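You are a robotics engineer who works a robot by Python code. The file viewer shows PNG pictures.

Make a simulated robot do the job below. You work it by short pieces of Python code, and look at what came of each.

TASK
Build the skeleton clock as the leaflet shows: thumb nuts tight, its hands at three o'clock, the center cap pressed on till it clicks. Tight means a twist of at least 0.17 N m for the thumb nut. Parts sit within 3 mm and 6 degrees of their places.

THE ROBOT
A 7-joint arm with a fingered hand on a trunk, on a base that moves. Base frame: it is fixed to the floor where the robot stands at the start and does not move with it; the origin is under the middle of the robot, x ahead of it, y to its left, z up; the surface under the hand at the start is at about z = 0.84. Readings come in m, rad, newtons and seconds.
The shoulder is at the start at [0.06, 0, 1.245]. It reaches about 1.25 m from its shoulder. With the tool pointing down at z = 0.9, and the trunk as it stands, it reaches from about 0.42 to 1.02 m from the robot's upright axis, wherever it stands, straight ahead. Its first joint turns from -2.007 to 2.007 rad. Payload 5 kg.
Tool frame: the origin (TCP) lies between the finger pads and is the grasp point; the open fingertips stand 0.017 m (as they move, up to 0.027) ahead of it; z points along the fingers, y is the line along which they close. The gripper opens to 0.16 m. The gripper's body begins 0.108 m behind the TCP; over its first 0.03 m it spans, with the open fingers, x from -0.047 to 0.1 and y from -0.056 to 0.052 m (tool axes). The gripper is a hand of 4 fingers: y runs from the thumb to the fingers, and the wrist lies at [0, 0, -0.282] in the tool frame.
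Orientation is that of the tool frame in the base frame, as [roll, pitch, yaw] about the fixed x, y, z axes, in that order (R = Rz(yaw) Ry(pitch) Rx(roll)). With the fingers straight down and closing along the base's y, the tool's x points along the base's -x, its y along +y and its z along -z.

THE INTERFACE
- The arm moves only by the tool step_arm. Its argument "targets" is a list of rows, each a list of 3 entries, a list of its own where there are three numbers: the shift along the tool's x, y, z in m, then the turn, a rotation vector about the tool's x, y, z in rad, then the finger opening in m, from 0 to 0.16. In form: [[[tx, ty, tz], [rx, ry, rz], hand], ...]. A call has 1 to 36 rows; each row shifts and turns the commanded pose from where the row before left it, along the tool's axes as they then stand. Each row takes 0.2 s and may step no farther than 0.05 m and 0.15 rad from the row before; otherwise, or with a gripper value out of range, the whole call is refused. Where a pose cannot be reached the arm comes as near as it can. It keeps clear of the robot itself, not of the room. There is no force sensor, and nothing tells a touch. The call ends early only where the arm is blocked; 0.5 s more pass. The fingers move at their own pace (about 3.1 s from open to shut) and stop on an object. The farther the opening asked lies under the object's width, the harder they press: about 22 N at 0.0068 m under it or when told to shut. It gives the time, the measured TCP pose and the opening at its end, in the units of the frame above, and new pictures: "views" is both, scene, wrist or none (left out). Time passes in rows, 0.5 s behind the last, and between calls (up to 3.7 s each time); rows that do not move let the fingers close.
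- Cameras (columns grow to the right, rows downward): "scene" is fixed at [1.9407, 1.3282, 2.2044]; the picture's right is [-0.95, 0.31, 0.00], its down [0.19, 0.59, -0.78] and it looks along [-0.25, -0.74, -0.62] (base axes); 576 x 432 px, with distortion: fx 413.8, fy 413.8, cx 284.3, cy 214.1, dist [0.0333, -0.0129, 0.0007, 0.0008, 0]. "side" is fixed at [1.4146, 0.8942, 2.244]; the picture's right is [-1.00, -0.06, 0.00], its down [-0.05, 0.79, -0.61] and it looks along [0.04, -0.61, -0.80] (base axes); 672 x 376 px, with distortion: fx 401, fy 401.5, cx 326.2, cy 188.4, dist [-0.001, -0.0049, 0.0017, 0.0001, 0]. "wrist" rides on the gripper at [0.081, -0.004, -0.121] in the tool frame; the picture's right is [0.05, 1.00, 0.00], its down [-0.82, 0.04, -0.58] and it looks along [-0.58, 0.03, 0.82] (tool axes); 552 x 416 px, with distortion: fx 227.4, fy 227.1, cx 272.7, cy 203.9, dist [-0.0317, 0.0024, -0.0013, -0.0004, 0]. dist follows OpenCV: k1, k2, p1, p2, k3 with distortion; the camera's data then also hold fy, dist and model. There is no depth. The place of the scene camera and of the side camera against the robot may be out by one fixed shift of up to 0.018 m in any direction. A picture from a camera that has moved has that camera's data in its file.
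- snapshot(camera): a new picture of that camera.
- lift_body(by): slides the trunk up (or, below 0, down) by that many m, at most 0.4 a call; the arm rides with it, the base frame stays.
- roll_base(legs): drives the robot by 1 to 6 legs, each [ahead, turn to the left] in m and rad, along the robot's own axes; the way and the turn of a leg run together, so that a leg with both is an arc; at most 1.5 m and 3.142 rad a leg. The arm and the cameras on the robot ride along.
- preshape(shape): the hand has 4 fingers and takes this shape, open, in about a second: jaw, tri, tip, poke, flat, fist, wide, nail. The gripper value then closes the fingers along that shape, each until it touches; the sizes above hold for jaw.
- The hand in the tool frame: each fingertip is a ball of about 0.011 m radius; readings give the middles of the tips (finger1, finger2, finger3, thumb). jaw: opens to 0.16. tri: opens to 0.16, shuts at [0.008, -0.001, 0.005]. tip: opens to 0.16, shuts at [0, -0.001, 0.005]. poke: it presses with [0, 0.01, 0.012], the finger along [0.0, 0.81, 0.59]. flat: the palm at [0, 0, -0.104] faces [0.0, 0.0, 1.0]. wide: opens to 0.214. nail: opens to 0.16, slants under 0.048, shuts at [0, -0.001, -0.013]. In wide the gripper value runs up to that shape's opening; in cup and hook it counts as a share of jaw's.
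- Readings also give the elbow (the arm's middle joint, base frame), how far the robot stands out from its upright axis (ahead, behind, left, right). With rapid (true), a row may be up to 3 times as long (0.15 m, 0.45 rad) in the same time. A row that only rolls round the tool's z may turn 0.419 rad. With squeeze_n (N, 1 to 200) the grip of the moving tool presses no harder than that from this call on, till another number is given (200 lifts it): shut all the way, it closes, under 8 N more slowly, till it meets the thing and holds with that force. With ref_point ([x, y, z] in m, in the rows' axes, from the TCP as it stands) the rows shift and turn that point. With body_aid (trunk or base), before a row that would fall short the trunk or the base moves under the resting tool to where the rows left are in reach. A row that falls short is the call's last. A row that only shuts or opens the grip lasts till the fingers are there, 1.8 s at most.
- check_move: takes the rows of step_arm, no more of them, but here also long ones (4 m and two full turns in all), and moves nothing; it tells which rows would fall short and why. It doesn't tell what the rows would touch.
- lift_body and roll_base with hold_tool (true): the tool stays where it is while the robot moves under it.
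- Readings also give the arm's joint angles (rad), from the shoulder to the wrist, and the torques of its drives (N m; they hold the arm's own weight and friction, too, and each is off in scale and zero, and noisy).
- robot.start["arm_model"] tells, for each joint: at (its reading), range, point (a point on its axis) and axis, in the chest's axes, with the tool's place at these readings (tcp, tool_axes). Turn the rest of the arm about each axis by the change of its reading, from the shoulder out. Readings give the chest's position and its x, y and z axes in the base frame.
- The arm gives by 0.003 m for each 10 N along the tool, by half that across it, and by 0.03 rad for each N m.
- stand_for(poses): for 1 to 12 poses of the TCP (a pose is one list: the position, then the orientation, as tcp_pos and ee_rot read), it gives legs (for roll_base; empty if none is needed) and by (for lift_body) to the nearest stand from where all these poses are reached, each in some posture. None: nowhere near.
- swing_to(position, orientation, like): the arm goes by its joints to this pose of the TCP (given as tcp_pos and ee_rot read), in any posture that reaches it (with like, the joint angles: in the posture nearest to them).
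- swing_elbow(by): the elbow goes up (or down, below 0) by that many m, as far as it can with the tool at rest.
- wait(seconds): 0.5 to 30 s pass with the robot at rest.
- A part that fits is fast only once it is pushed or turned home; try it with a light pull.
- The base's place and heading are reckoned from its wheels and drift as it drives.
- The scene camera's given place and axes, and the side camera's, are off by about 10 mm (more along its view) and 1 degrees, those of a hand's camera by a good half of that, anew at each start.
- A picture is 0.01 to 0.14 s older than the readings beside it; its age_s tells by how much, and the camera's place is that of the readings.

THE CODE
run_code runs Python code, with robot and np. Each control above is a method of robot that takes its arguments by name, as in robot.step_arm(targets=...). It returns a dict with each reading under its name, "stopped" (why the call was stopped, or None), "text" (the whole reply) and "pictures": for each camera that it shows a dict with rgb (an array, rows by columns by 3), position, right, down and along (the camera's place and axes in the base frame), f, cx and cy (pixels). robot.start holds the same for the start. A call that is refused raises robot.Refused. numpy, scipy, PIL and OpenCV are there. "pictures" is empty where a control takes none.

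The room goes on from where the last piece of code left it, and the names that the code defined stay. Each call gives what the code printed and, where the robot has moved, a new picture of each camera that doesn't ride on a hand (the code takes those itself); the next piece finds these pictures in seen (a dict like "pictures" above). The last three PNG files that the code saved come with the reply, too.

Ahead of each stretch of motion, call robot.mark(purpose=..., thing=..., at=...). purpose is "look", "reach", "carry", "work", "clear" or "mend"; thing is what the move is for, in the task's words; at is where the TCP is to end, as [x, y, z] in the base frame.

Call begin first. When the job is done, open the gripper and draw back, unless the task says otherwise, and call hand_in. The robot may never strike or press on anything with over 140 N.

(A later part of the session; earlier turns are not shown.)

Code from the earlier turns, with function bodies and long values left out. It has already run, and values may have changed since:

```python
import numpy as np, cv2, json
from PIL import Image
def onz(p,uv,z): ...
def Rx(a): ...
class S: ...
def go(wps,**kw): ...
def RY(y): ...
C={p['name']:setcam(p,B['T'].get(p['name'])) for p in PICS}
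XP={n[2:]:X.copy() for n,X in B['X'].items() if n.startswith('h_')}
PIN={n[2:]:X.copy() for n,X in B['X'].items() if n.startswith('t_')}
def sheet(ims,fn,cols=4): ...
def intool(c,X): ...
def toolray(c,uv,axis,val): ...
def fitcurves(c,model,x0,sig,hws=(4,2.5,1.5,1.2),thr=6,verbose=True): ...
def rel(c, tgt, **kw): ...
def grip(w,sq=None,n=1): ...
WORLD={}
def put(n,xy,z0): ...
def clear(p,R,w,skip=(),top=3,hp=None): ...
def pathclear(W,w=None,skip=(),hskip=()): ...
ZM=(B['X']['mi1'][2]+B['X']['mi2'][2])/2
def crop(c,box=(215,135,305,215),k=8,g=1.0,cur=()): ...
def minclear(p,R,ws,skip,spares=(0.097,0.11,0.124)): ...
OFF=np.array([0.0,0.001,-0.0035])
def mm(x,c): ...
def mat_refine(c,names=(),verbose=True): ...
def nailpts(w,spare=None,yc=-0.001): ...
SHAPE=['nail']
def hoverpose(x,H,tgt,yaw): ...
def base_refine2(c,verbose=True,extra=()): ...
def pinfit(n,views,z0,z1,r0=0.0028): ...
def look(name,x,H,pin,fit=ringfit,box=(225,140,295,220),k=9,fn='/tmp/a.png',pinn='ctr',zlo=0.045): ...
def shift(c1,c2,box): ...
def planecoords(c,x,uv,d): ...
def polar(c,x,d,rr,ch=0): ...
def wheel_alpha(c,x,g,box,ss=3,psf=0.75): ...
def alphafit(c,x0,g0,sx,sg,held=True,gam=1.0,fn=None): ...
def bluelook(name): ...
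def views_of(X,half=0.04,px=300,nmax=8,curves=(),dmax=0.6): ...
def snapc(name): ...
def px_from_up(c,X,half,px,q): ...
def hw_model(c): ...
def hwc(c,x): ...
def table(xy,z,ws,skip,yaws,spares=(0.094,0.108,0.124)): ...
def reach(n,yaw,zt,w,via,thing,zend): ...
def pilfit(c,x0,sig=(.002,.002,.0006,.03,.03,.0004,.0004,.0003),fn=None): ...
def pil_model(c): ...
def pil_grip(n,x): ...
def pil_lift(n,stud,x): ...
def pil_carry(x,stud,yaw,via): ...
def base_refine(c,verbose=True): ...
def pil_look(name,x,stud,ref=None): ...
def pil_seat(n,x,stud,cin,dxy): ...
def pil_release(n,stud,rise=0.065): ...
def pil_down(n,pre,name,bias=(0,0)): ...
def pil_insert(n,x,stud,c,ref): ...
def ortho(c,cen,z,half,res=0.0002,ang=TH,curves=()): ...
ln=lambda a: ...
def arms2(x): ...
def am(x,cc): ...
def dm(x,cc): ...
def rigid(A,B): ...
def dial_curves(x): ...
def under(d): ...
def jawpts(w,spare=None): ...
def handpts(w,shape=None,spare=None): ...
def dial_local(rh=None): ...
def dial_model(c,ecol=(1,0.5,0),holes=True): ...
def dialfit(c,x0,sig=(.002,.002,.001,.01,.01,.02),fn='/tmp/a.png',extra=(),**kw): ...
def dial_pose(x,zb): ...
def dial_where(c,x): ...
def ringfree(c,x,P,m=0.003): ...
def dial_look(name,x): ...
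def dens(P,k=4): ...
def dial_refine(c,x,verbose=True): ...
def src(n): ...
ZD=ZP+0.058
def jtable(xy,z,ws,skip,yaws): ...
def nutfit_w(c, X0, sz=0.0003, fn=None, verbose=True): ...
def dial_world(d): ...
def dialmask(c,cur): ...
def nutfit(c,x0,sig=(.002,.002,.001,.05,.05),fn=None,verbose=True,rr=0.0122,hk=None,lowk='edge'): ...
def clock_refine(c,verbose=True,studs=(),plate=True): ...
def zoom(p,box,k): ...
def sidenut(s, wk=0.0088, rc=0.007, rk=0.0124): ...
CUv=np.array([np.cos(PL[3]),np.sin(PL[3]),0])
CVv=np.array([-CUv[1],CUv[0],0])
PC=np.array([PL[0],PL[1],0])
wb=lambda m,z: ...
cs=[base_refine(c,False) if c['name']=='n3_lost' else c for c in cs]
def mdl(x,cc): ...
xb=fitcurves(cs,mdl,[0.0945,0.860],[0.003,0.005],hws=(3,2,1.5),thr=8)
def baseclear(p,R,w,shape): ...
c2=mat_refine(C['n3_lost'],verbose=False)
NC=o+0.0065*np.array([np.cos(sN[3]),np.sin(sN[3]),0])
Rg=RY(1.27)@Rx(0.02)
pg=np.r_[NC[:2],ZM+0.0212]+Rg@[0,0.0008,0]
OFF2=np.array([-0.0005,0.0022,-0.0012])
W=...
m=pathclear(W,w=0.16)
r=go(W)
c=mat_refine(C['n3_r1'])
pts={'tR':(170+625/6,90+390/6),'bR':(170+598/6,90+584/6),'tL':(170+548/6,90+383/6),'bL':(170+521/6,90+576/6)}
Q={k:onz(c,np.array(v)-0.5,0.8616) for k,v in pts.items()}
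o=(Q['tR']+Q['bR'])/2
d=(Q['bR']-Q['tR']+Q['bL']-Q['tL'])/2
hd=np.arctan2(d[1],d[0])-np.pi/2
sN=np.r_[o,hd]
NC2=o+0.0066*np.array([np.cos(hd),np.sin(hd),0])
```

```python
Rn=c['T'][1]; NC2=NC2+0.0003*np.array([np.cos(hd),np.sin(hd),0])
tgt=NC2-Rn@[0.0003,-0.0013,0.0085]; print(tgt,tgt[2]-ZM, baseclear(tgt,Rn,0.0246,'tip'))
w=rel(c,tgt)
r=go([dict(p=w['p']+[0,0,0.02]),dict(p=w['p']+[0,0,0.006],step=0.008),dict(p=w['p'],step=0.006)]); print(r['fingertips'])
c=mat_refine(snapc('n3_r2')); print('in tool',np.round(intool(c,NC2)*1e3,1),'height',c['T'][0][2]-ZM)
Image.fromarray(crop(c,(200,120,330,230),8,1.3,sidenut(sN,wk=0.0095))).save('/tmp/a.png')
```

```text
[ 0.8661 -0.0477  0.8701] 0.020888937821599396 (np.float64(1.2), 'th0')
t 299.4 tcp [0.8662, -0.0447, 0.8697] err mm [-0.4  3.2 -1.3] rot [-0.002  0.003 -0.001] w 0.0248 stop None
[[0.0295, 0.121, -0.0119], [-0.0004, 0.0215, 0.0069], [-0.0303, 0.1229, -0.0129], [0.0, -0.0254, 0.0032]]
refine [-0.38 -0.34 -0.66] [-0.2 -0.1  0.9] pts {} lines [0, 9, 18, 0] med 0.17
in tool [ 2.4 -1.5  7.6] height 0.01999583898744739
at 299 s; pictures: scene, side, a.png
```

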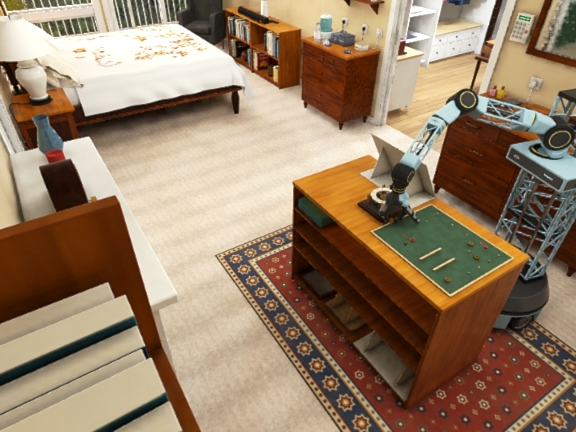

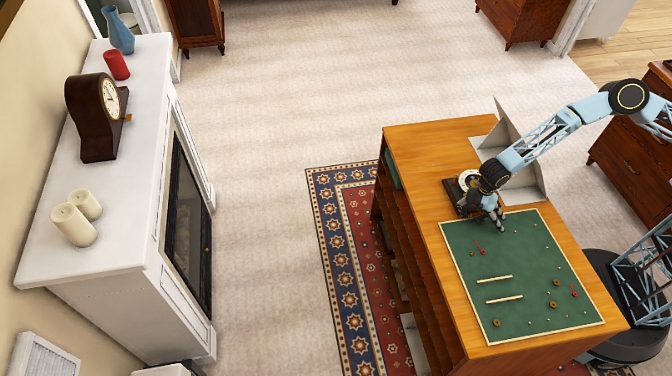

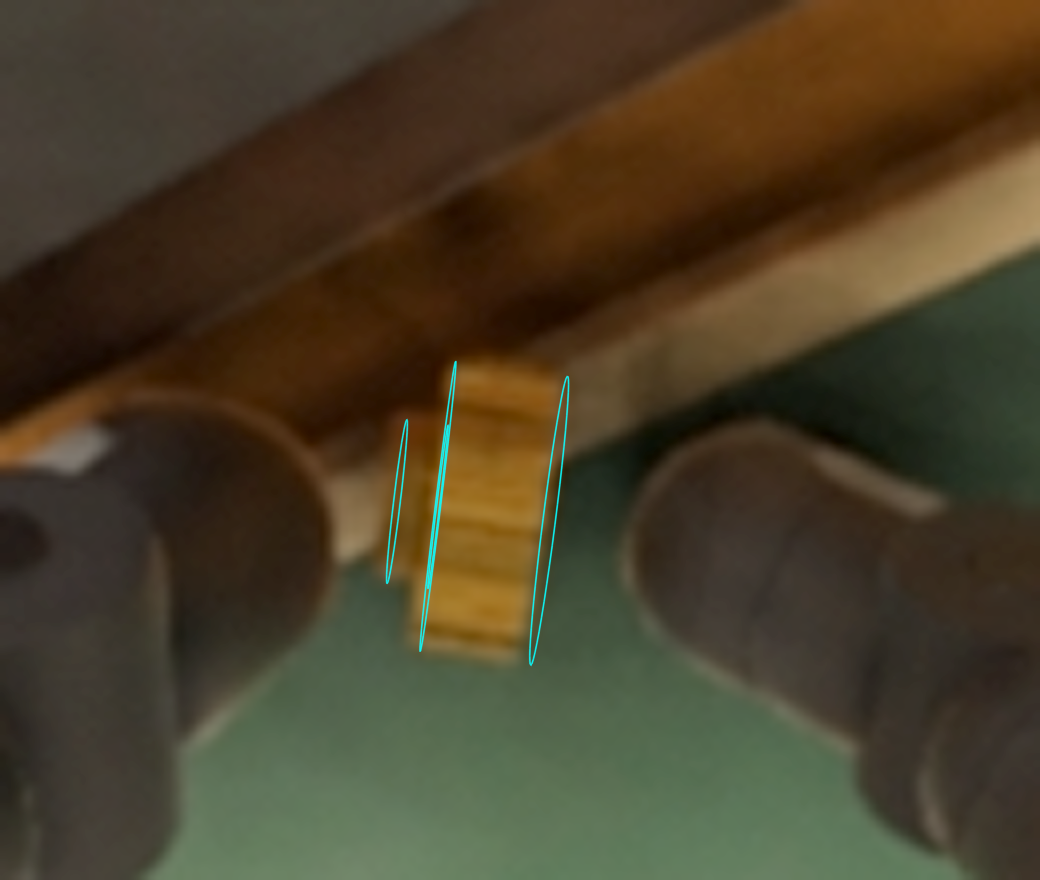

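```python
r=go([dict(p=S.p+S.R@[0.002,-0.0005,-0.0003],w=0.02)],squeeze_n=6)
r=grip(0.0,6,n=2); print(r['fingertips'])
c=mat_refine(snapc('n3_r3')); print('in tool',np.round(intool(c,NC2)*1e3,1),'height',c['T'][0][2]-ZM)
Image.fromarray(crop(c,(200,120,330,230),8,1.3,sidenut(sN,wk=0.0095))).save('/tmp/a.png')
```

```text
t 300.1 tcp [0.866, -0.0469, 0.87] err mm [-0.4  3.1 -1.3] rot [-0.002  0.003 -0.001] w 0.0209 stop None
t 301.7 tcp [0.866, -0.047, 0.8699] err mm [-0.4  3.  -1.4] rot [-0.002  0.003 -0.001] w 0.01 stop None
tips [-0.0003, 0.0134, 0.0064] [-0.0003, -0.016, 0.0043]
[[0.0297, 0.1077, -0.0021], [-0.0003, 0.0134, 0.0064], [-0.0306, 0.108, -0.003], [-0.0003, -0.016, 0.0043]]
refine [-0.27 -0.2  -0.44] [-0.1 -0.2  0.8] pts {} lines [0, 8, 17, 0] med 0.27
in tool [ 0.2 -1.2  7.7] height 0.020135450505434638
at 302 s; pictures: scene, side, a.png
```

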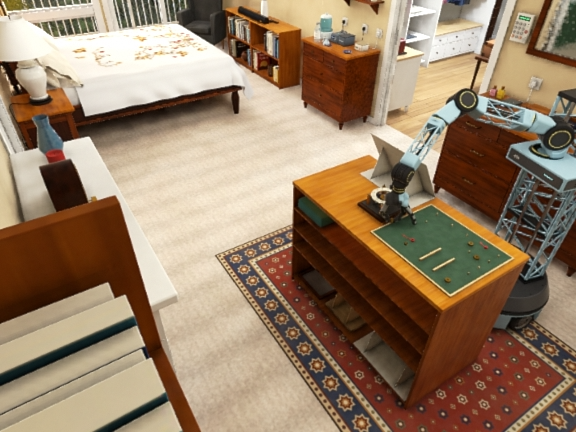

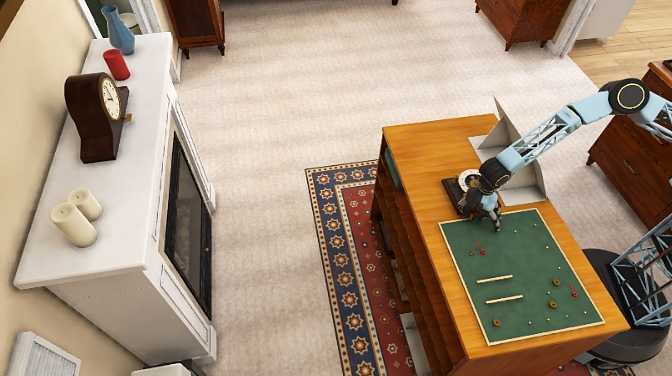

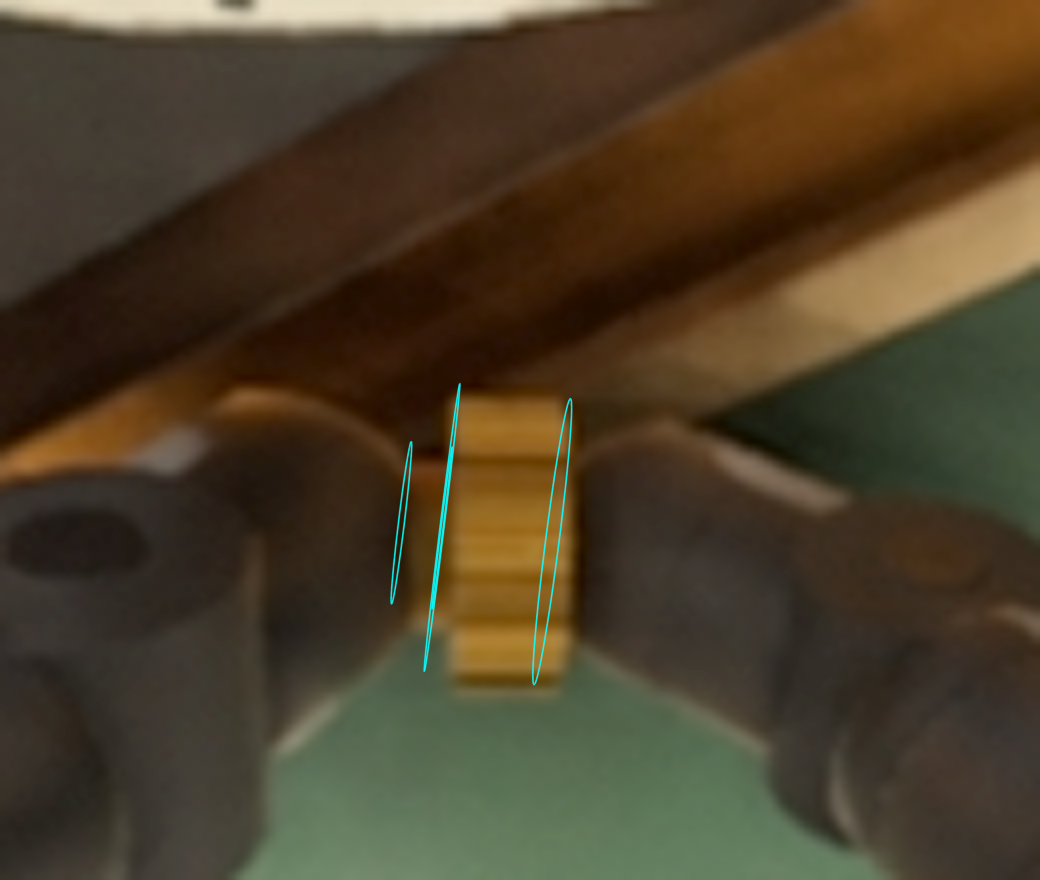

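```python
p0=S.p.copy(); dst=np.r_[0.778,0.062,p0[2]+0.0005]
W=[dict(p=p0+[0,0.001,0.008]),dict(p=p0+[-0.002,0.008,0.017]),dict(p=p0+[-0.015,0.028,0.022],step=0.025),dict(p=dst+[0.012,-0.015,0.02],step=0.035),dict(p=dst+[0.002,-0.002,0.011],step=0.02),dict(p=dst+[0,0,0.004]),dict(p=dst)]
m=pathclear(W,w=0.01); assert m>5
robot.mark(purpose='mend',thing='thumb nut (lay it flat on the mat)',at=[float(v) for v in dst])
r=go(W); print(r['fingertips'])
c=mat_refine(snapc('n3_r4')); print('height',c['T'][0][2]-ZM)
Image.fromarray(crop(c,(200,120,330,230),8,1.3)).save('/tmp/a.png')
```

```text
[ 0.866 -0.049  0.879] (27.3, 'dial', 'th1') 
[ 0.864 -0.042  0.888] (31.0, 'dial', 'th1') 
[ 0.851 -0.022  0.893] (43.5, 'dial', 'th1') 
[0.79  0.047 0.892] (19.6, 'peg_copper', 'f10') 
[0.78  0.06  0.883] (42.6, 'peg_copper', 'f10') 
[0.778 0.062 0.876] (47.6, 'peg_copper', 'f10') 
[0.778 0.062 0.872] (46.1, 'peg_copper', 'f10') 
t 304.0 tcp [0.7778, 0.0643, 0.8697] err mm [-0.2  2.3 -2.1] rot [-0.002  0.003 -0.001] w 0.01 stop None
[[0.0293, 0.095, 0.0042], [-0.0003, 0.0134, 0.0064], [-0.0294, 0.0951, 0.0054], [-0.0003, -0.016, 0.0043]]
refine [0.33 0.02 0.57] [ 0.1 -0.4 -0. ] pts {} lines [1, 8, 10, 0] med 0.11
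height 0.021771524919963703
at 304 s; pictures: scene, side, a.png
```

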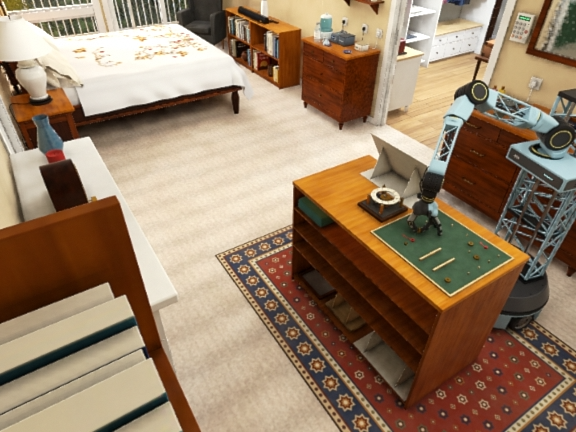

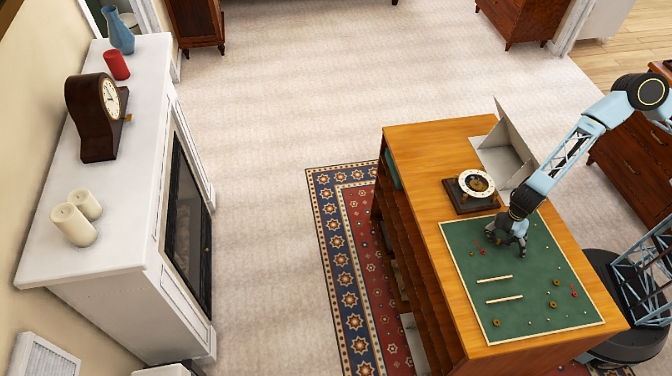

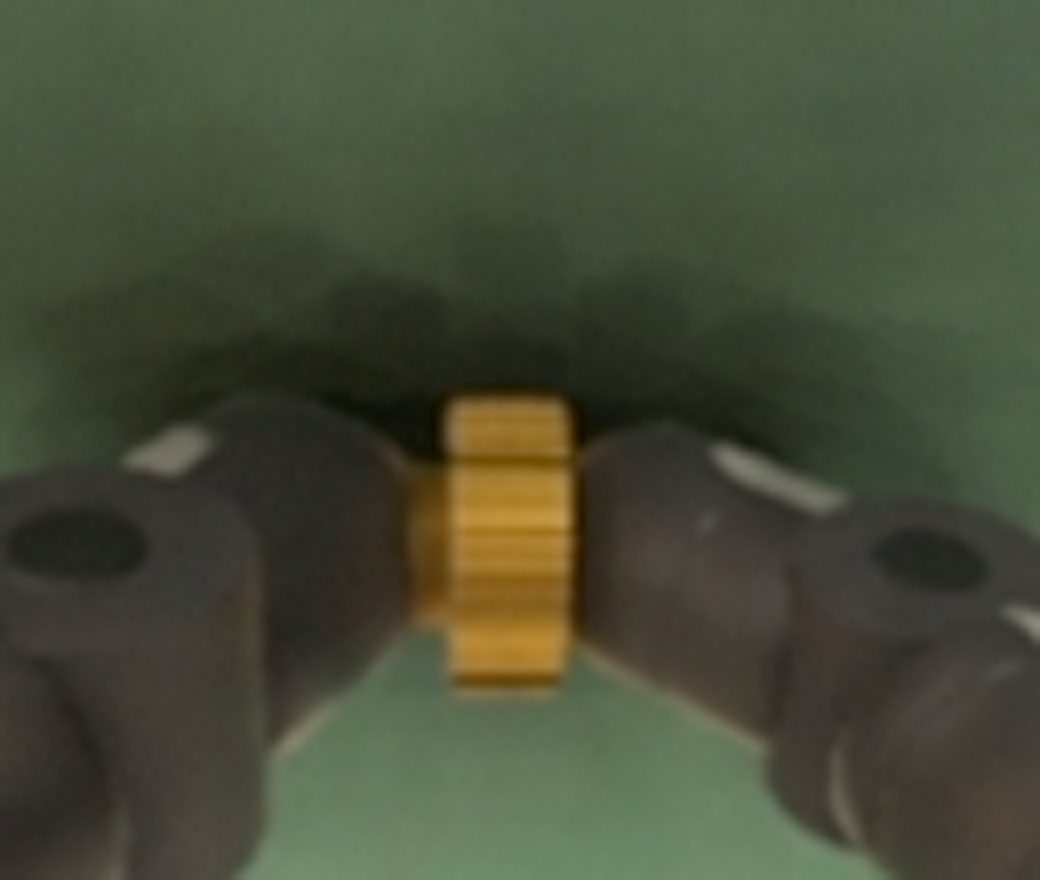

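```python
ty=S.R@[0,1,0]; ty[2]=0; ty/=np.linalg.norm(ty)
r=go([dict(p=S.p+[0,0,-0.0012]),dict(w=0.022),dict(p=S.p-ty*0.011+[0,0,0.001],w=0.052,n=4)]); print(r['fingertips'])
c=mat_refine(snapc('n3_r5')); print('height',c['T'][0][2]-ZM)
Image.fromarray(crop(c,(200,120,330,230),8,1.3)).save('/tmp/a.png')
```

```text
t 306.4 tcp [0.788, 0.0614, 0.8714] err mm [-0.5  2.7 -1.4] rot [-0.002  0.003 -0.001] w 0.0512 stop None
[[0.0302, 0.1252, -0.0152], [-0.0003, 0.0363, 0.0058], [-0.0297, 0.1248, -0.0145], [-0.0004, -0.0385, 0.0037]]
refine [-0.06  0.04 -0.09] [0.  0.1 0.2] pts {} lines [0, 10, 12, 0] med 0.1
height 0.022615543014228523
at 306 s; pictures: scene, side, a.png
```

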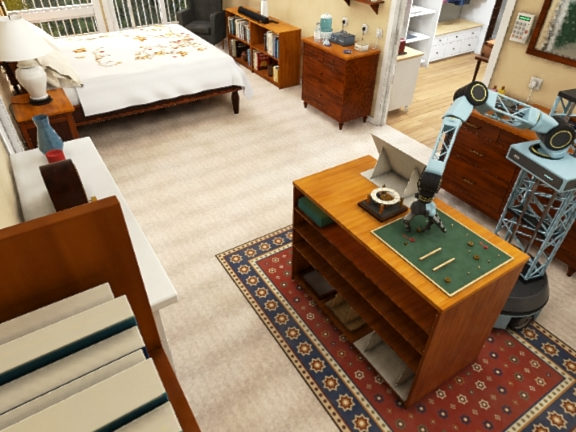

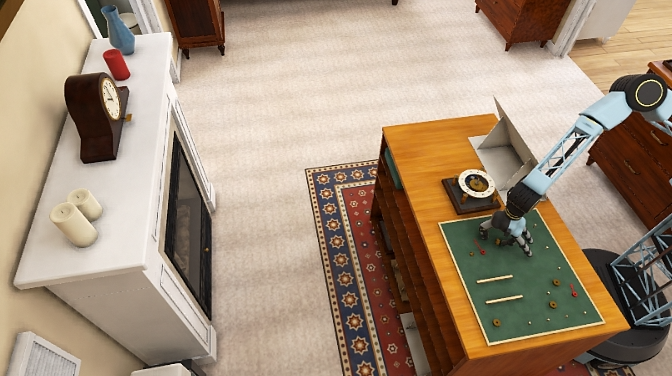

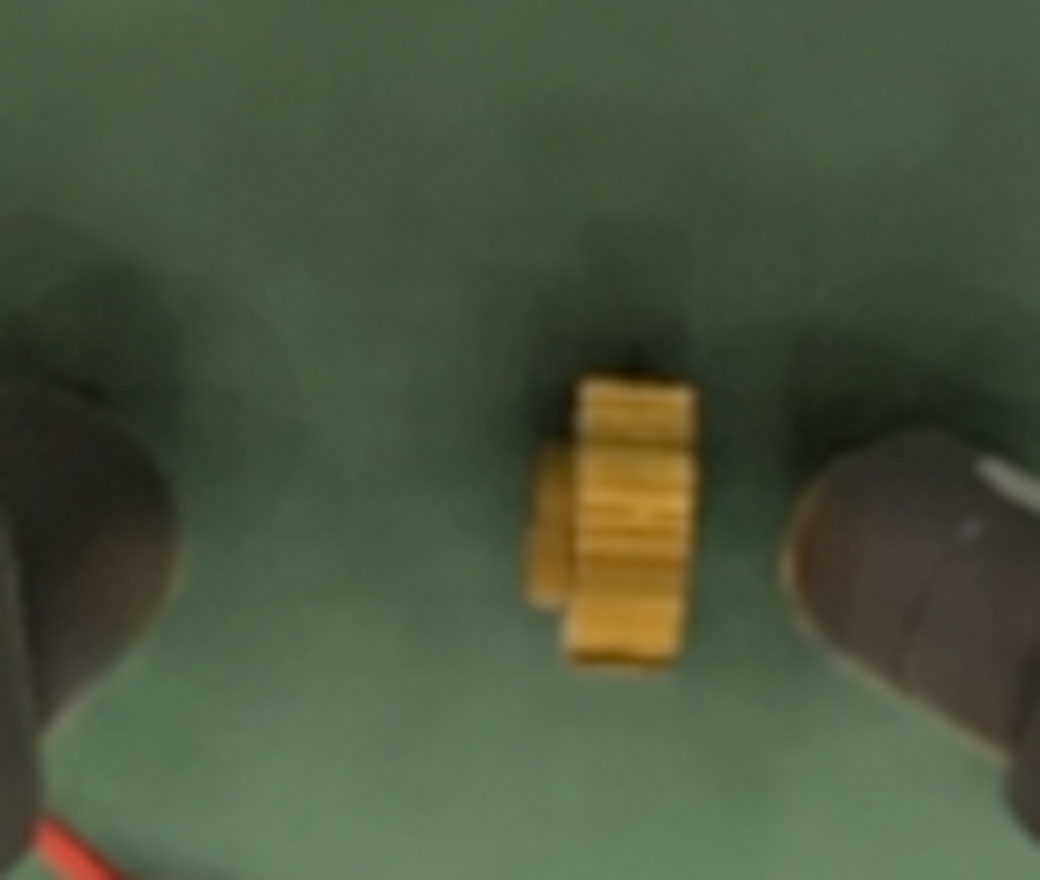

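```python
p0=S.p.copy()
W=[dict(p=p0-ty*0.007+[0,0,0.002]),dict(p=p0-ty*0.0195+[0,0,0.0085],step=0.005),dict(p=p0-ty*0.021+[0,0,0.016]),dict(p=p0-ty*0.016+[0,0,0.03])]
m=pathclear(W,w=0.052); assert m>3
r=go(W)
c=mat_refine(snapc('n3_r6')); print('height',c['T'][0][2]-ZM)
Image.fromarray(crop(c,(200,100,330,210),8,1.3)).save('/tmp/a.png')
```

```text
[0.795 0.057 0.875] (21.5, 'mptr', 'th0') 
[0.807 0.053 0.881] (16.2, 'mptr', 'tnail') 
[0.809 0.053 0.889] (18.2, 'mptr', 'tnail') 
[0.804 0.054 0.903] (27.4, 'mptr', 'tnail') 
t 308.1 tcp [0.8035, 0.0565, 0.9018] err mm [-0.3  2.5 -1. ] rot [-0.002  0.003 -0.001] w 0.0516 stop None
refine [-0.07  0.42 -0.06] [0.4 0.2 0.3] pts {} lines [0, 19, 17, 0] med 0.13
height 0.05274988084737997
at 308 s; pictures: scene, side, a.png
```

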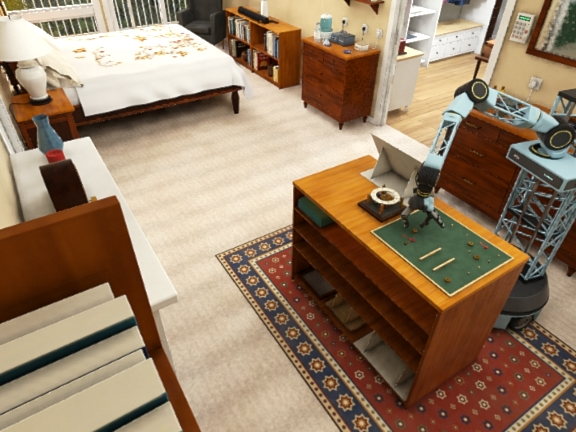

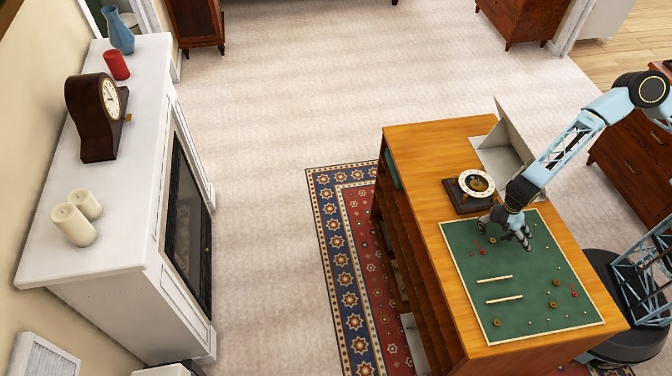

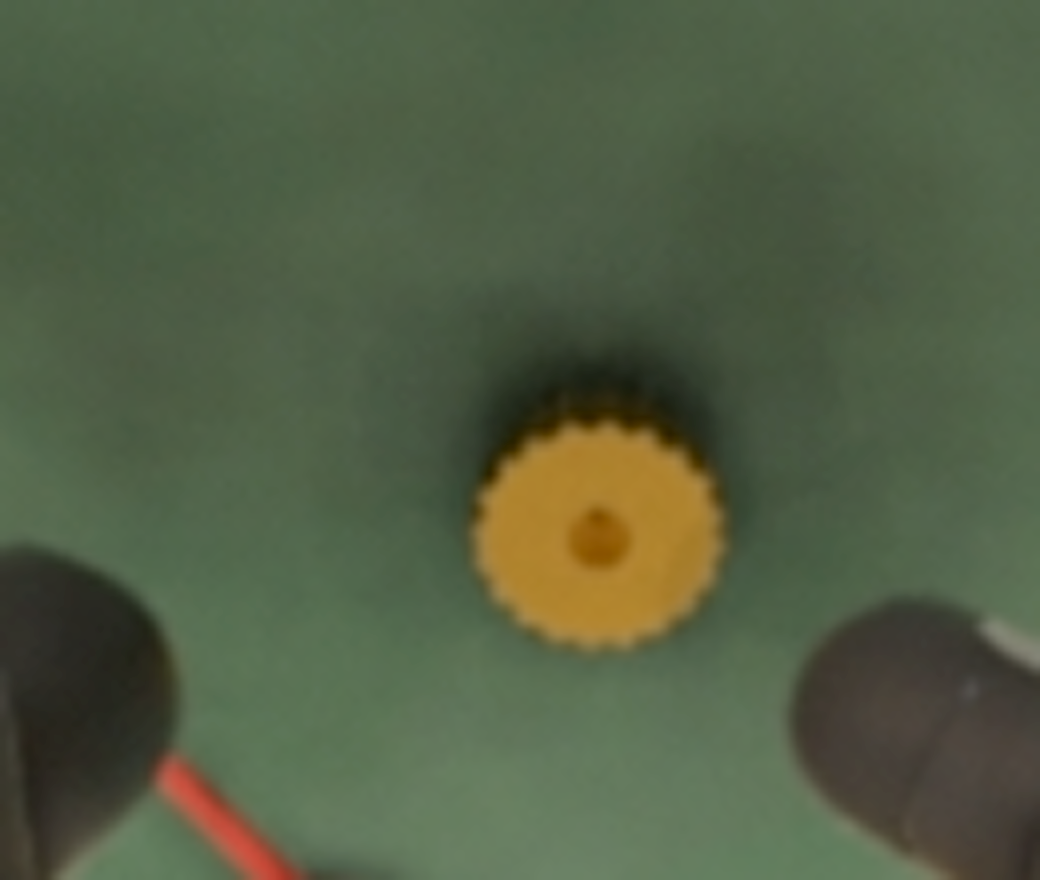

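```python
c=C['n3_r6']; X0=onz(c,np.array([200+600/8-.5,100+538/8-.5]),ZM+0.013); x=nutfit_w(c,X0); XP['nut3']=x[:3].copy(); put('nut3',XP['nut3'],ZM)
# hour hand heading from the old pictures
nm,im=views_of(XP['hhand']+[0,-0.02,-0.004],half=0.05,px=300,nmax=4); print(nm)
sheet([ortho(C[n],XP['hhand']+[0,-0.02,0],ZM+0.003,0.05,0.00025,ang=0) for n in nm],'/tmp/a.png',2)
SHAPE[0]='nail'
def ntable(xy,z,ws,skip,yaws,dzs=(0,0.015,0.04),nodial=False):
    out=[]
    for yw in yaws:
        ms=[]
        for dz in dzs:
            for w_ in ws:
                for sp in (0.094,0.108,0.124):
                    H,L=handpts(w_,spare=sp); p=np.r_[xy,z+dz]; R=RY(yw)@Rx(-0.02)
                    ms+=clear(p,R,0,skip=list(skip)+(['dial'] if nodial else []),top=1,hp=(H,L))
                    if nodial:
                        k=[i for i,l in enumerate(L) if l[:2] in('f1','f3')]; ms+=clear(p,R,0,skip=[n for n in WORLD if n!='dial'],top=1,hp=(H[k],[L[i] for i in k]))
        m=min(ms); out.append(f'{yw:.1f}:{m[0]:.0f}({m[1][-4:]})')
    print(' '.join(out))
for s in ('sTL','sTR','sBL','sBR'):
    print(s); ntable(PIN[s][:2],ZD+0.001,(0.02,0.036),['pin_'+s,'pil_'+s],np.arange(1.8,-4.6,-0.2),nodial=True)
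SHAPE[0]='tip'
```

```text
fit [0.795  0.0595 0.8622 0.0122] sd [0.0001 0.0002 0.0003 0.    ] n [81, 25] med px 0.15
['pil2_grip', 'p1_down', 'p2_pre', 'p3_pre']
sTL
1.8:-13(dial) 1.6:-13(dial) 1.4:-13(dial) 1.2:-3(dial) 1.0:12(dial) 0.8:26(dial) 0.6:34(_sTR) 0.4:28(_sTR) 0.2:27(_sTR) 0.0:23(esc) -0.2:21(esc) -0.4:14(_ctr) -0.6:6(_ctr) -0.8:6(_ctr) -1.0:13(_ctr) -1.2:23(ourw) -1.4:29(ourw) -1.6:34(pper) -1.8:36(pper) -2.0:34(dial) -2.2:16(dial) -2.4:-3(dial) -2.6:-13(dial) -2.8:-13(dial) -3.0:-13(dial) -3.2:-13(_sTR) -3.4:-13(dial) -3.6:-13(dial) -3.8:-13(dial) -4.0:-13(dial) -4.2:-14(_ctr) -4.4:-13(dial)
sTR
1.8:-13(dial) 1.6:-13(dial) 1.4:-13(dial) 1.2:-13(dial) 1.0:-13(dial) 0.8:-13(dial) 0.6:-13(dial) 0.4:-13(dial) 0.2:-13(dial) 0.0:-13(dial) -0.2:-6(dial) -0.4:13(dial) -0.6:29(chor) -0.8:26(blue) -1.0:23(blue) -1.2:18(blue) -1.4:15(blue) -1.6:15(blue) -1.8:7(_ctr) -2.0:6(_ctr) -2.2:12(_ctr) -2.4:16(chor) -2.6:18(chor) -2.8:21(chor) -3.0:24(chor) -3.2:26(chor) -3.4:28(dial) -3.6:14(dial) -3.8:-1(dial) -4.0:-13(dial) -4.2:-13(dial) -4.4:-13(dial)
sBL
1.8:21(trut) 1.6:24(flet) 1.4:22(ourw) 1.2:12(_ctr) 1.0:6(_ctr) 0.8:-1(flet) 0.6:-9(flet) 0.4:-14(flet) 0.2:-15(flet) 0.0:-12(flet) -0.2:1(flet) -0.4:18(flet) -0.6:24(dial) -0.8:9(dial) -1.0:-6(dial) -1.2:-13(dial) -1.4:-13(dial) -1.6:-13(dial) -1.8:-13(dial) -2.0:-13(dial) -2.2:-13(dial) -2.4:-13(dial) -2.6:-13(dial) -2.8:-13(dial) -3.0:-13(dial) -3.2:-13(dial) -3.4:-6(dial) -3.6:0(trut) -3.8:-2(trut) -4.0:10(trut) -4.2:-10(trut) -4.4:12(trut)
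sBR
1.8:21(blue) 1.6:3(trut) 1.4:-1(trut) 1.2:12(trut) 1.0:-8(trut) 0.8:-3(dial) 0.6:-13(dial) 0.4:-13(dial) 0.2:-13(dial) 0.0:-13(dial) -0.2:-13(dial) -0.4:-13(dial) -0.6:-13(dial) -0.8:-14(_ctr) -1.0:-13(dial) -1.2:-13(dial) -1.4:-13(dial) -1.6:-8(dial) -1.8:7(dial) -2.0:21(dial) -2.2:34(dial) -2.4:39(flet) -2.6:36(blue) -2.8:32(blue) -3.0:25(ourw) -3.2:18(_ctr) -3.4:8(_ctr) -3.6:5(_ctr) -3.8:10(_ctr) -4.0:13(blue) -4.2:15(blue) -4.4:19(blue)
at 308 s; pictures: a.png
```

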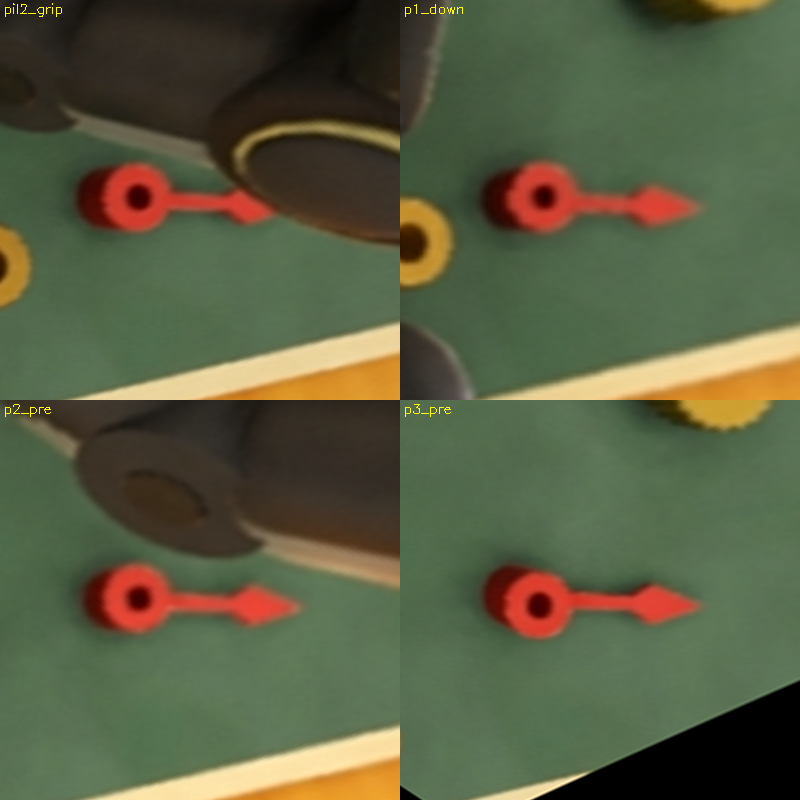

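```python
WORLD['hptr']=[(XP['hhand'][0]+t*np.cos(-1.60),XP['hhand'][1]+t*np.sin(-1.60),0.005 if t>0.022 else 0.002,ZM,ZM+0.005) for t in np.arange(0.006,0.043,0.004)]
SHAPE[0]='nail'
ntable(XP['nut3'][:2],ZM,(0.02,0.036),['nut3'],np.arange(1.6,0.2,-0.15))
for n in ('nut1','nut2','nut4'):
    print(n); ntable(XP[n][:2],ZM,(0.02,0.035),[n],np.arange(1.8,-4.6,-0.2))
SHAPE[0]='tip'
```

```text
1.6:0(pper) 1.5:5(mptr) 1.3:8(mptr) 1.2:13(mptr) 1.0:18(mptr) 0.9:25(mptr) 0.7:20(icks) 0.6:13(icks) 0.4:13(icks) 0.3:16(icks)
nut1
1.8:5(hptr) 1.6:3(hptr) 1.4:3(hptr) 1.2:4(hptr) 1.0:4(hand) 0.8:-6(pil1) 0.6:5(hand) 0.4:-2(pil1) 0.2:-6(pil2) 0.0:-16(nut2) -0.2:-12(nut2) -0.4:-3(ntre) -0.6:-12(nut2) -0.8:-16(nut2) -1.0:1(nut2) -1.2:7(hptr) -1.4:2(hptr) -1.6:1(hptr) -1.8:1(hptr) -2.0:2(hptr) -2.2:0(hand) -2.4:3(hand) -2.6:9(hand) -2.8:15(blue) -3.0:8(blue) -3.2:9(ntre) -3.4:3(ntre) -3.6:1(ntre) -3.8:-4(_esc) -4.0:-4(_esc) -4.2:3(_esc) -4.4:7(hptr)
nut2
1.8:-10(hand) 1.6:-10(pil1) 1.4:11(pil1) 1.2:-1(pil1) 1.0:-6(pil1) 0.8:-4(pil2) 0.6:-2(pil2) 0.4:-0(_esc) 0.2:-6(_esc) 0.0:-7(_esc) -0.2:-3(_esc) -0.4:2(pil3) -0.6:-1(pil4) -0.8:-1(pil4) -1.0:11(pil4) -1.2:-6(pil4) -1.4:-0(icks) -1.6:-11(icks) -1.8:5(icks) -2.0:-6(icks) -2.2:-12(icks) -2.4:-7(pil2) -2.6:-3(pil2) -2.8:-1(_esc) -3.0:-5(_esc) -3.2:-18(nut1) -3.4:-7(nut1) -3.6:-2(pil3) -3.8:-17(nut1) -4.0:-11(nut1) -4.2:-2(hptr) -4.4:-10(hptr)
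nut4
1.8:-3(pil4) 1.6:14(pil4) 1.4:-8(pil4) 1.2:3(pil4) 1.0:22(pil4) 0.8:16(icks) 0.6:9(icks) 0.4:6(icks) 0.2:5(icks) 0.0:7(icks) -0.2:10(icks) -0.4:14(icks) -0.6:21(icks) -0.8:30(icks) -1.0:39(icks) -1.2:44(pil4) -1.4:39(pil4) -1.6:38(pil4) -1.8:35(icks) -2.0:21(icks) -2.2:8(icks) -2.4:0(icks) -2.6:1(icks) -2.8:-1(icks) -3.0:-7(icks) -3.2:-13(icks) -3.4:-13(icks) -3.6:-6(icks) -3.8:-13(icks) -4.0:-13(icks) -4.2:-0(icks) -4.4:-11(pil4)
at 308 s; pictures: none, as the robot has not moved
```

```python
robot.mark(purpose='reach',thing='thumb nut',at=[float(XP['nut3'][0]),float(XP['nut3'][1]),float(ZM)])
r=robot.preshape(shape='nail'); S.last=r; S.w=0.16; SHAPE[0]='nail'
OFF=np.array([-0.0003,0.0022,-0.0015])
R=RY(0.88)@Rx(-0.02); tg=np.r_[XP['nut3'][:2],ZM+0.017]+R@[0,0.0015,0]-OFF
W=[dict(p=0.5*S.p+0.5*tg+[0,0,0.012],R=R,w=0.07,n=8),dict(p=tg+[0,0,0.008],w=0.036,n=4),dict(p=tg)]
m=pathclear(W,w=0.16); assert m>4
r=go(W); print(r['fingertips'])
c=mat_refine(snapc('n3_pre2')); x=nutfit_w(c,XP['nut3'],fn='/tmp/b.png'); print('in tool',np.round(intool(c,x[:3])*1e3,2),'height above mat',c['T'][0][2]-ZM)
Image.fromarray(crop(c,(180,110,360,260),6,1.3)).save('/tmp/a.png')
```

```text
[0.799 0.056 0.897] (42.4, 'nut3', 'fnail') 
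[0.794 0.058 0.876] (17.4, 'nut3', 'tnail') 
[0.794 0.058 0.868] (11.5, 'nut3', 'fnail') 
t 312.2 tcp [0.7944, 0.059, 0.8664] err mm [ 0.2  0.8 -1.3] rot [-0.004  0.004 -0.003] w 0.0378 stop None
[[0.0302, 0.1252, -0.0152], [0.0003, 0.0281, -0.0116], [-0.0297, 0.1248, -0.0145], [-0.0001, -0.0337, -0.0139]]
refine [-0.08  0.46 -0.18] [ 0.1 -0.  -0.1] pts {} lines [0, 8, 18, 0] med 0.19
fit [0.7952 0.0594 0.8623 0.0121] sd [0.0001 0.0002 0.0003 0.0001] n [81, 25] med px 0.16
in tool [-0.51 -0.19  4.55] height above mat 0.017640133700077887
at 312 s; pictures: scene, side, b.png, a.png
```

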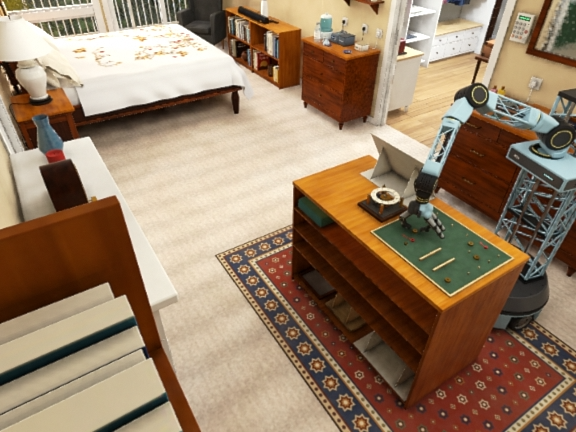

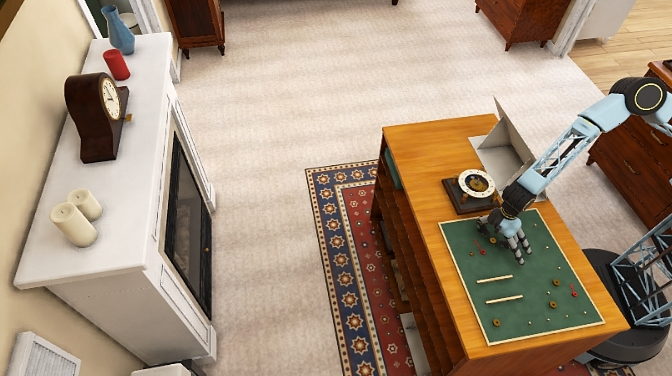

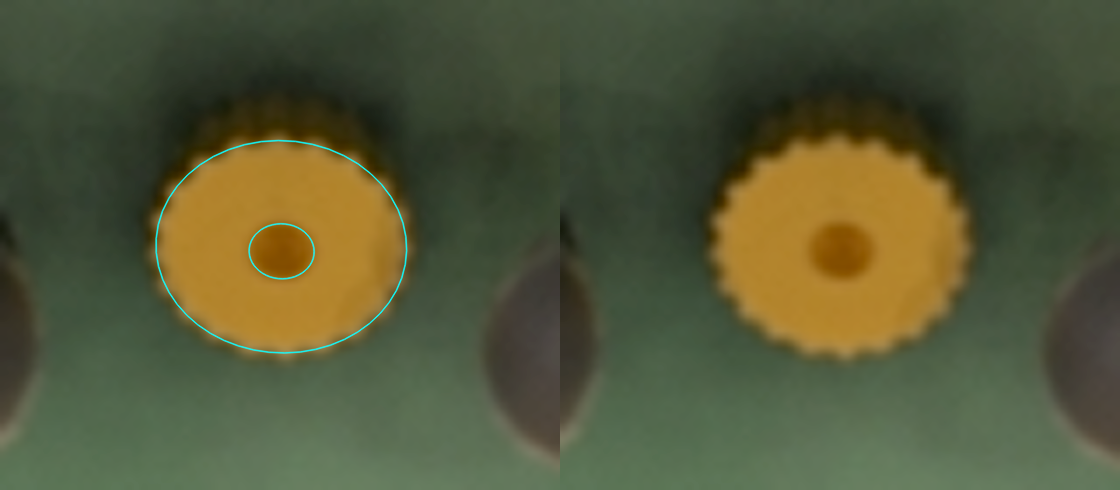

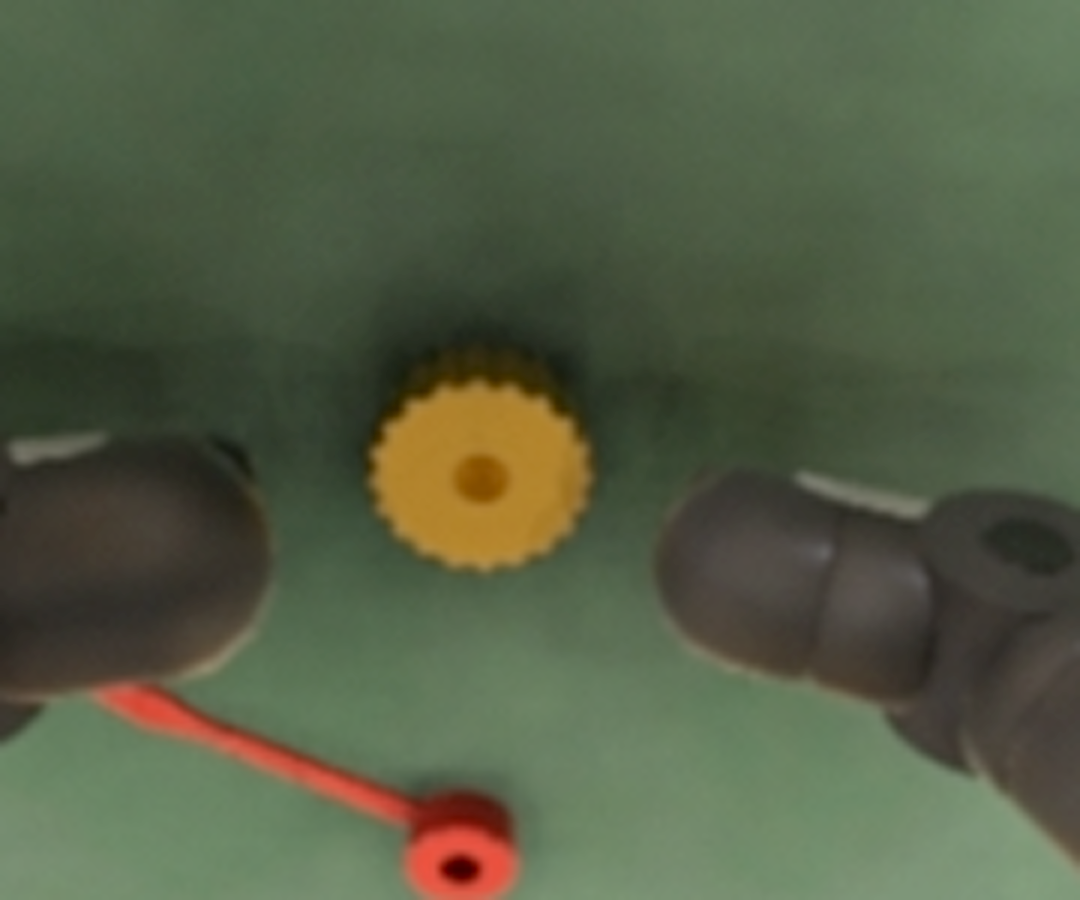

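```python
def descend(c,X,name,yc=-0.0018,z=-0.0005,drift=0.0012):
    tgt=np.r_[X[:2],ZM+z]-c['T'][1]@[0,yc,0]-[0,drift,0]; tgt[2]=ZM+z; w=rel(c,tgt)
    r=go([dict(p=w['p']+[0,0,0.005],step=0.013),dict(p=w['p'])]); print(r['fingertips'])
    c=mat_refine(snapc(name)); return c
c=descend(c,x[:3],'n3_down2'); x=nutfit_w(c,x[:3],fn='/tmp/b.png'); print('in tool',np.round(intool(c,x[:3])*1e3,2),'height above mat',c['T'][0][2]-ZM)
```

```text
t 313.1 tcp [0.7935, 0.0604, 0.8494] err mm [ 0.3  1.9 -0.2] rot [-0.004  0.005 -0.003] w 0.0371 stop None
[[0.0302, 0.1252, -0.0152], [0.0003, 0.0281, -0.0116], [-0.0297, 0.1248, -0.0145], [0.0004, -0.0315, -0.0142]]
refine [-0.27  0.22 -0.56] [ 0.1 -0.2 -0.9] pts {} lines [0, 4, 20, 0] med 0.17
fit [0.7952 0.0595 0.8624 0.0121] sd [0.0002 0.0002 0.0003 0.0001] n [81, 25] med px 0.18
in tool [ -1.18  -1.27 -12.81] height above mat 0.0004000439414931778
at 313 s; pictures: scene, side, b.png
```

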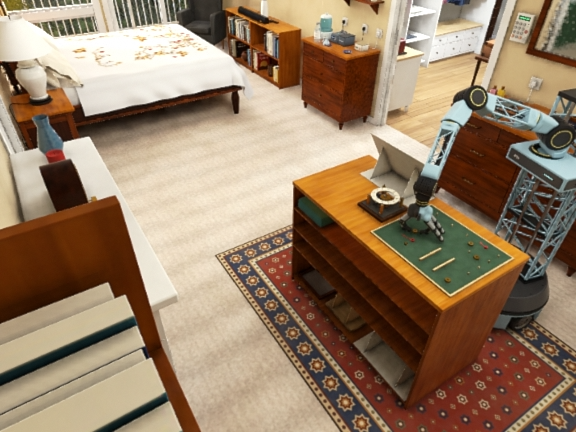

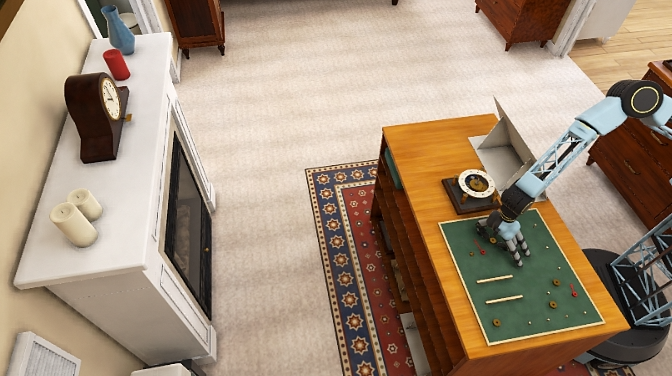

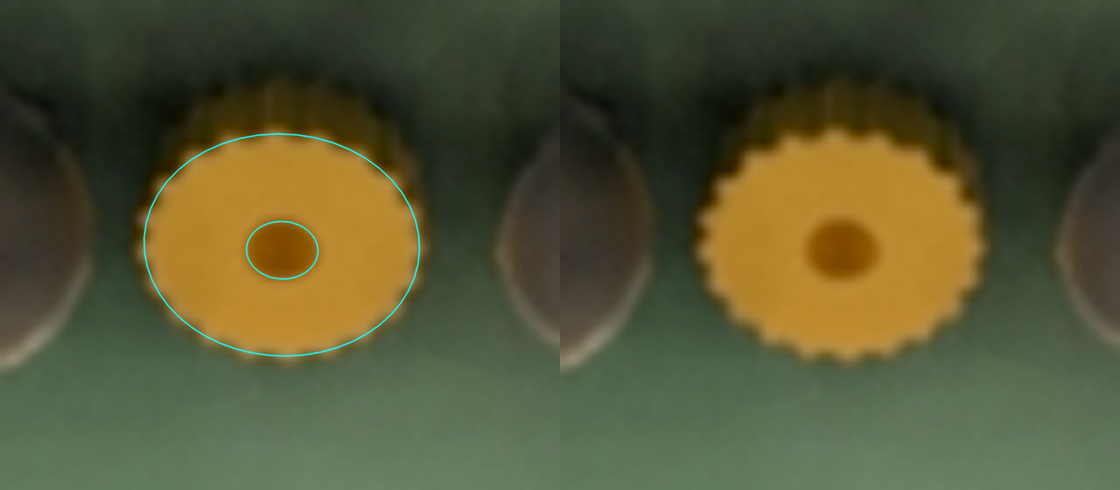

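```python
r=go([dict(p=S.p+S.R@[-0.001,0,0],w=0.03)],squeeze_n=5)
r=grip(0.0,5,n=2); print(r['fingertips'])
c=snapc('n3_grip2'); xg=nutfit(c,[-0.0003,-0.001,-0.0125,0,0],sig=(.002,.002,.001,.05,.05),fn='/tmp/a.png')
robot.mark(purpose='carry',thing='thumb nut',at=[float(PIN['sTL'][0]),float(PIN['sTL'][1]),float(ZD+0.005)])
r=go([dict(p=S.p+[0,0,0.024],step=0.008)]); print(r['fingertips'])
c=snapc('n3_lift2'); xn=nutfit(c,xg,sig=(.002,.002,.001,.05,.05),fn='/tmp/b.png'); print('shift',shift(C['n3_grip2'],c,(250,190,275,212)))
```

```text
t 314.4 tcp [0.7936, 0.0618, 0.8502] err mm [-0.2  2.5  0.6] rot [-0.004  0.004 -0.003] w 0.0291 stop None
t 315.8 tcp [0.7919, 0.0629, 0.8497] err mm [-1.9  3.6  0.1] rot [ 0.002  0.006 -0.002] w 0.0212 stop None
tips [0.0002, 0.0198, -0.0122] [0.0006, -0.0235, -0.014]
[[0.0298, 0.1145, -0.0057], [0.0002, 0.0198, -0.0122], [-0.0298, 0.1147, -0.0067], [0.0006, -0.0235, -0.014]]
fit [-0.     -0.0003 -0.0132 -0.0046 -0.0255] sd [0.0006 0.0001 0.0008 0.0143 0.0206] n [23, 24, 25, 18] med px 0.25
t 316.9 tcp [0.7939, 0.0623, 0.8737] err mm [0.1 3.  0.1] rot [-0.001  0.003 -0.003] w 0.0199 stop None
[[0.0301, 0.1, 0.0018], [-0.0006, 0.0198, -0.011], [-0.0303, 0.1007, 0.0015], [0.0006, -0.0235, -0.014]]
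fit [ 0.0003 -0.0002 -0.013   0.0005 -0.0576] sd [0.0003 0.0001 0.0005 0.0118 0.0151] n [23, 24, 25, 18] med px 0.14
shift [ 0.487  -0.8533]
at 317 s; pictures: scene, side, a.png, b.png
```

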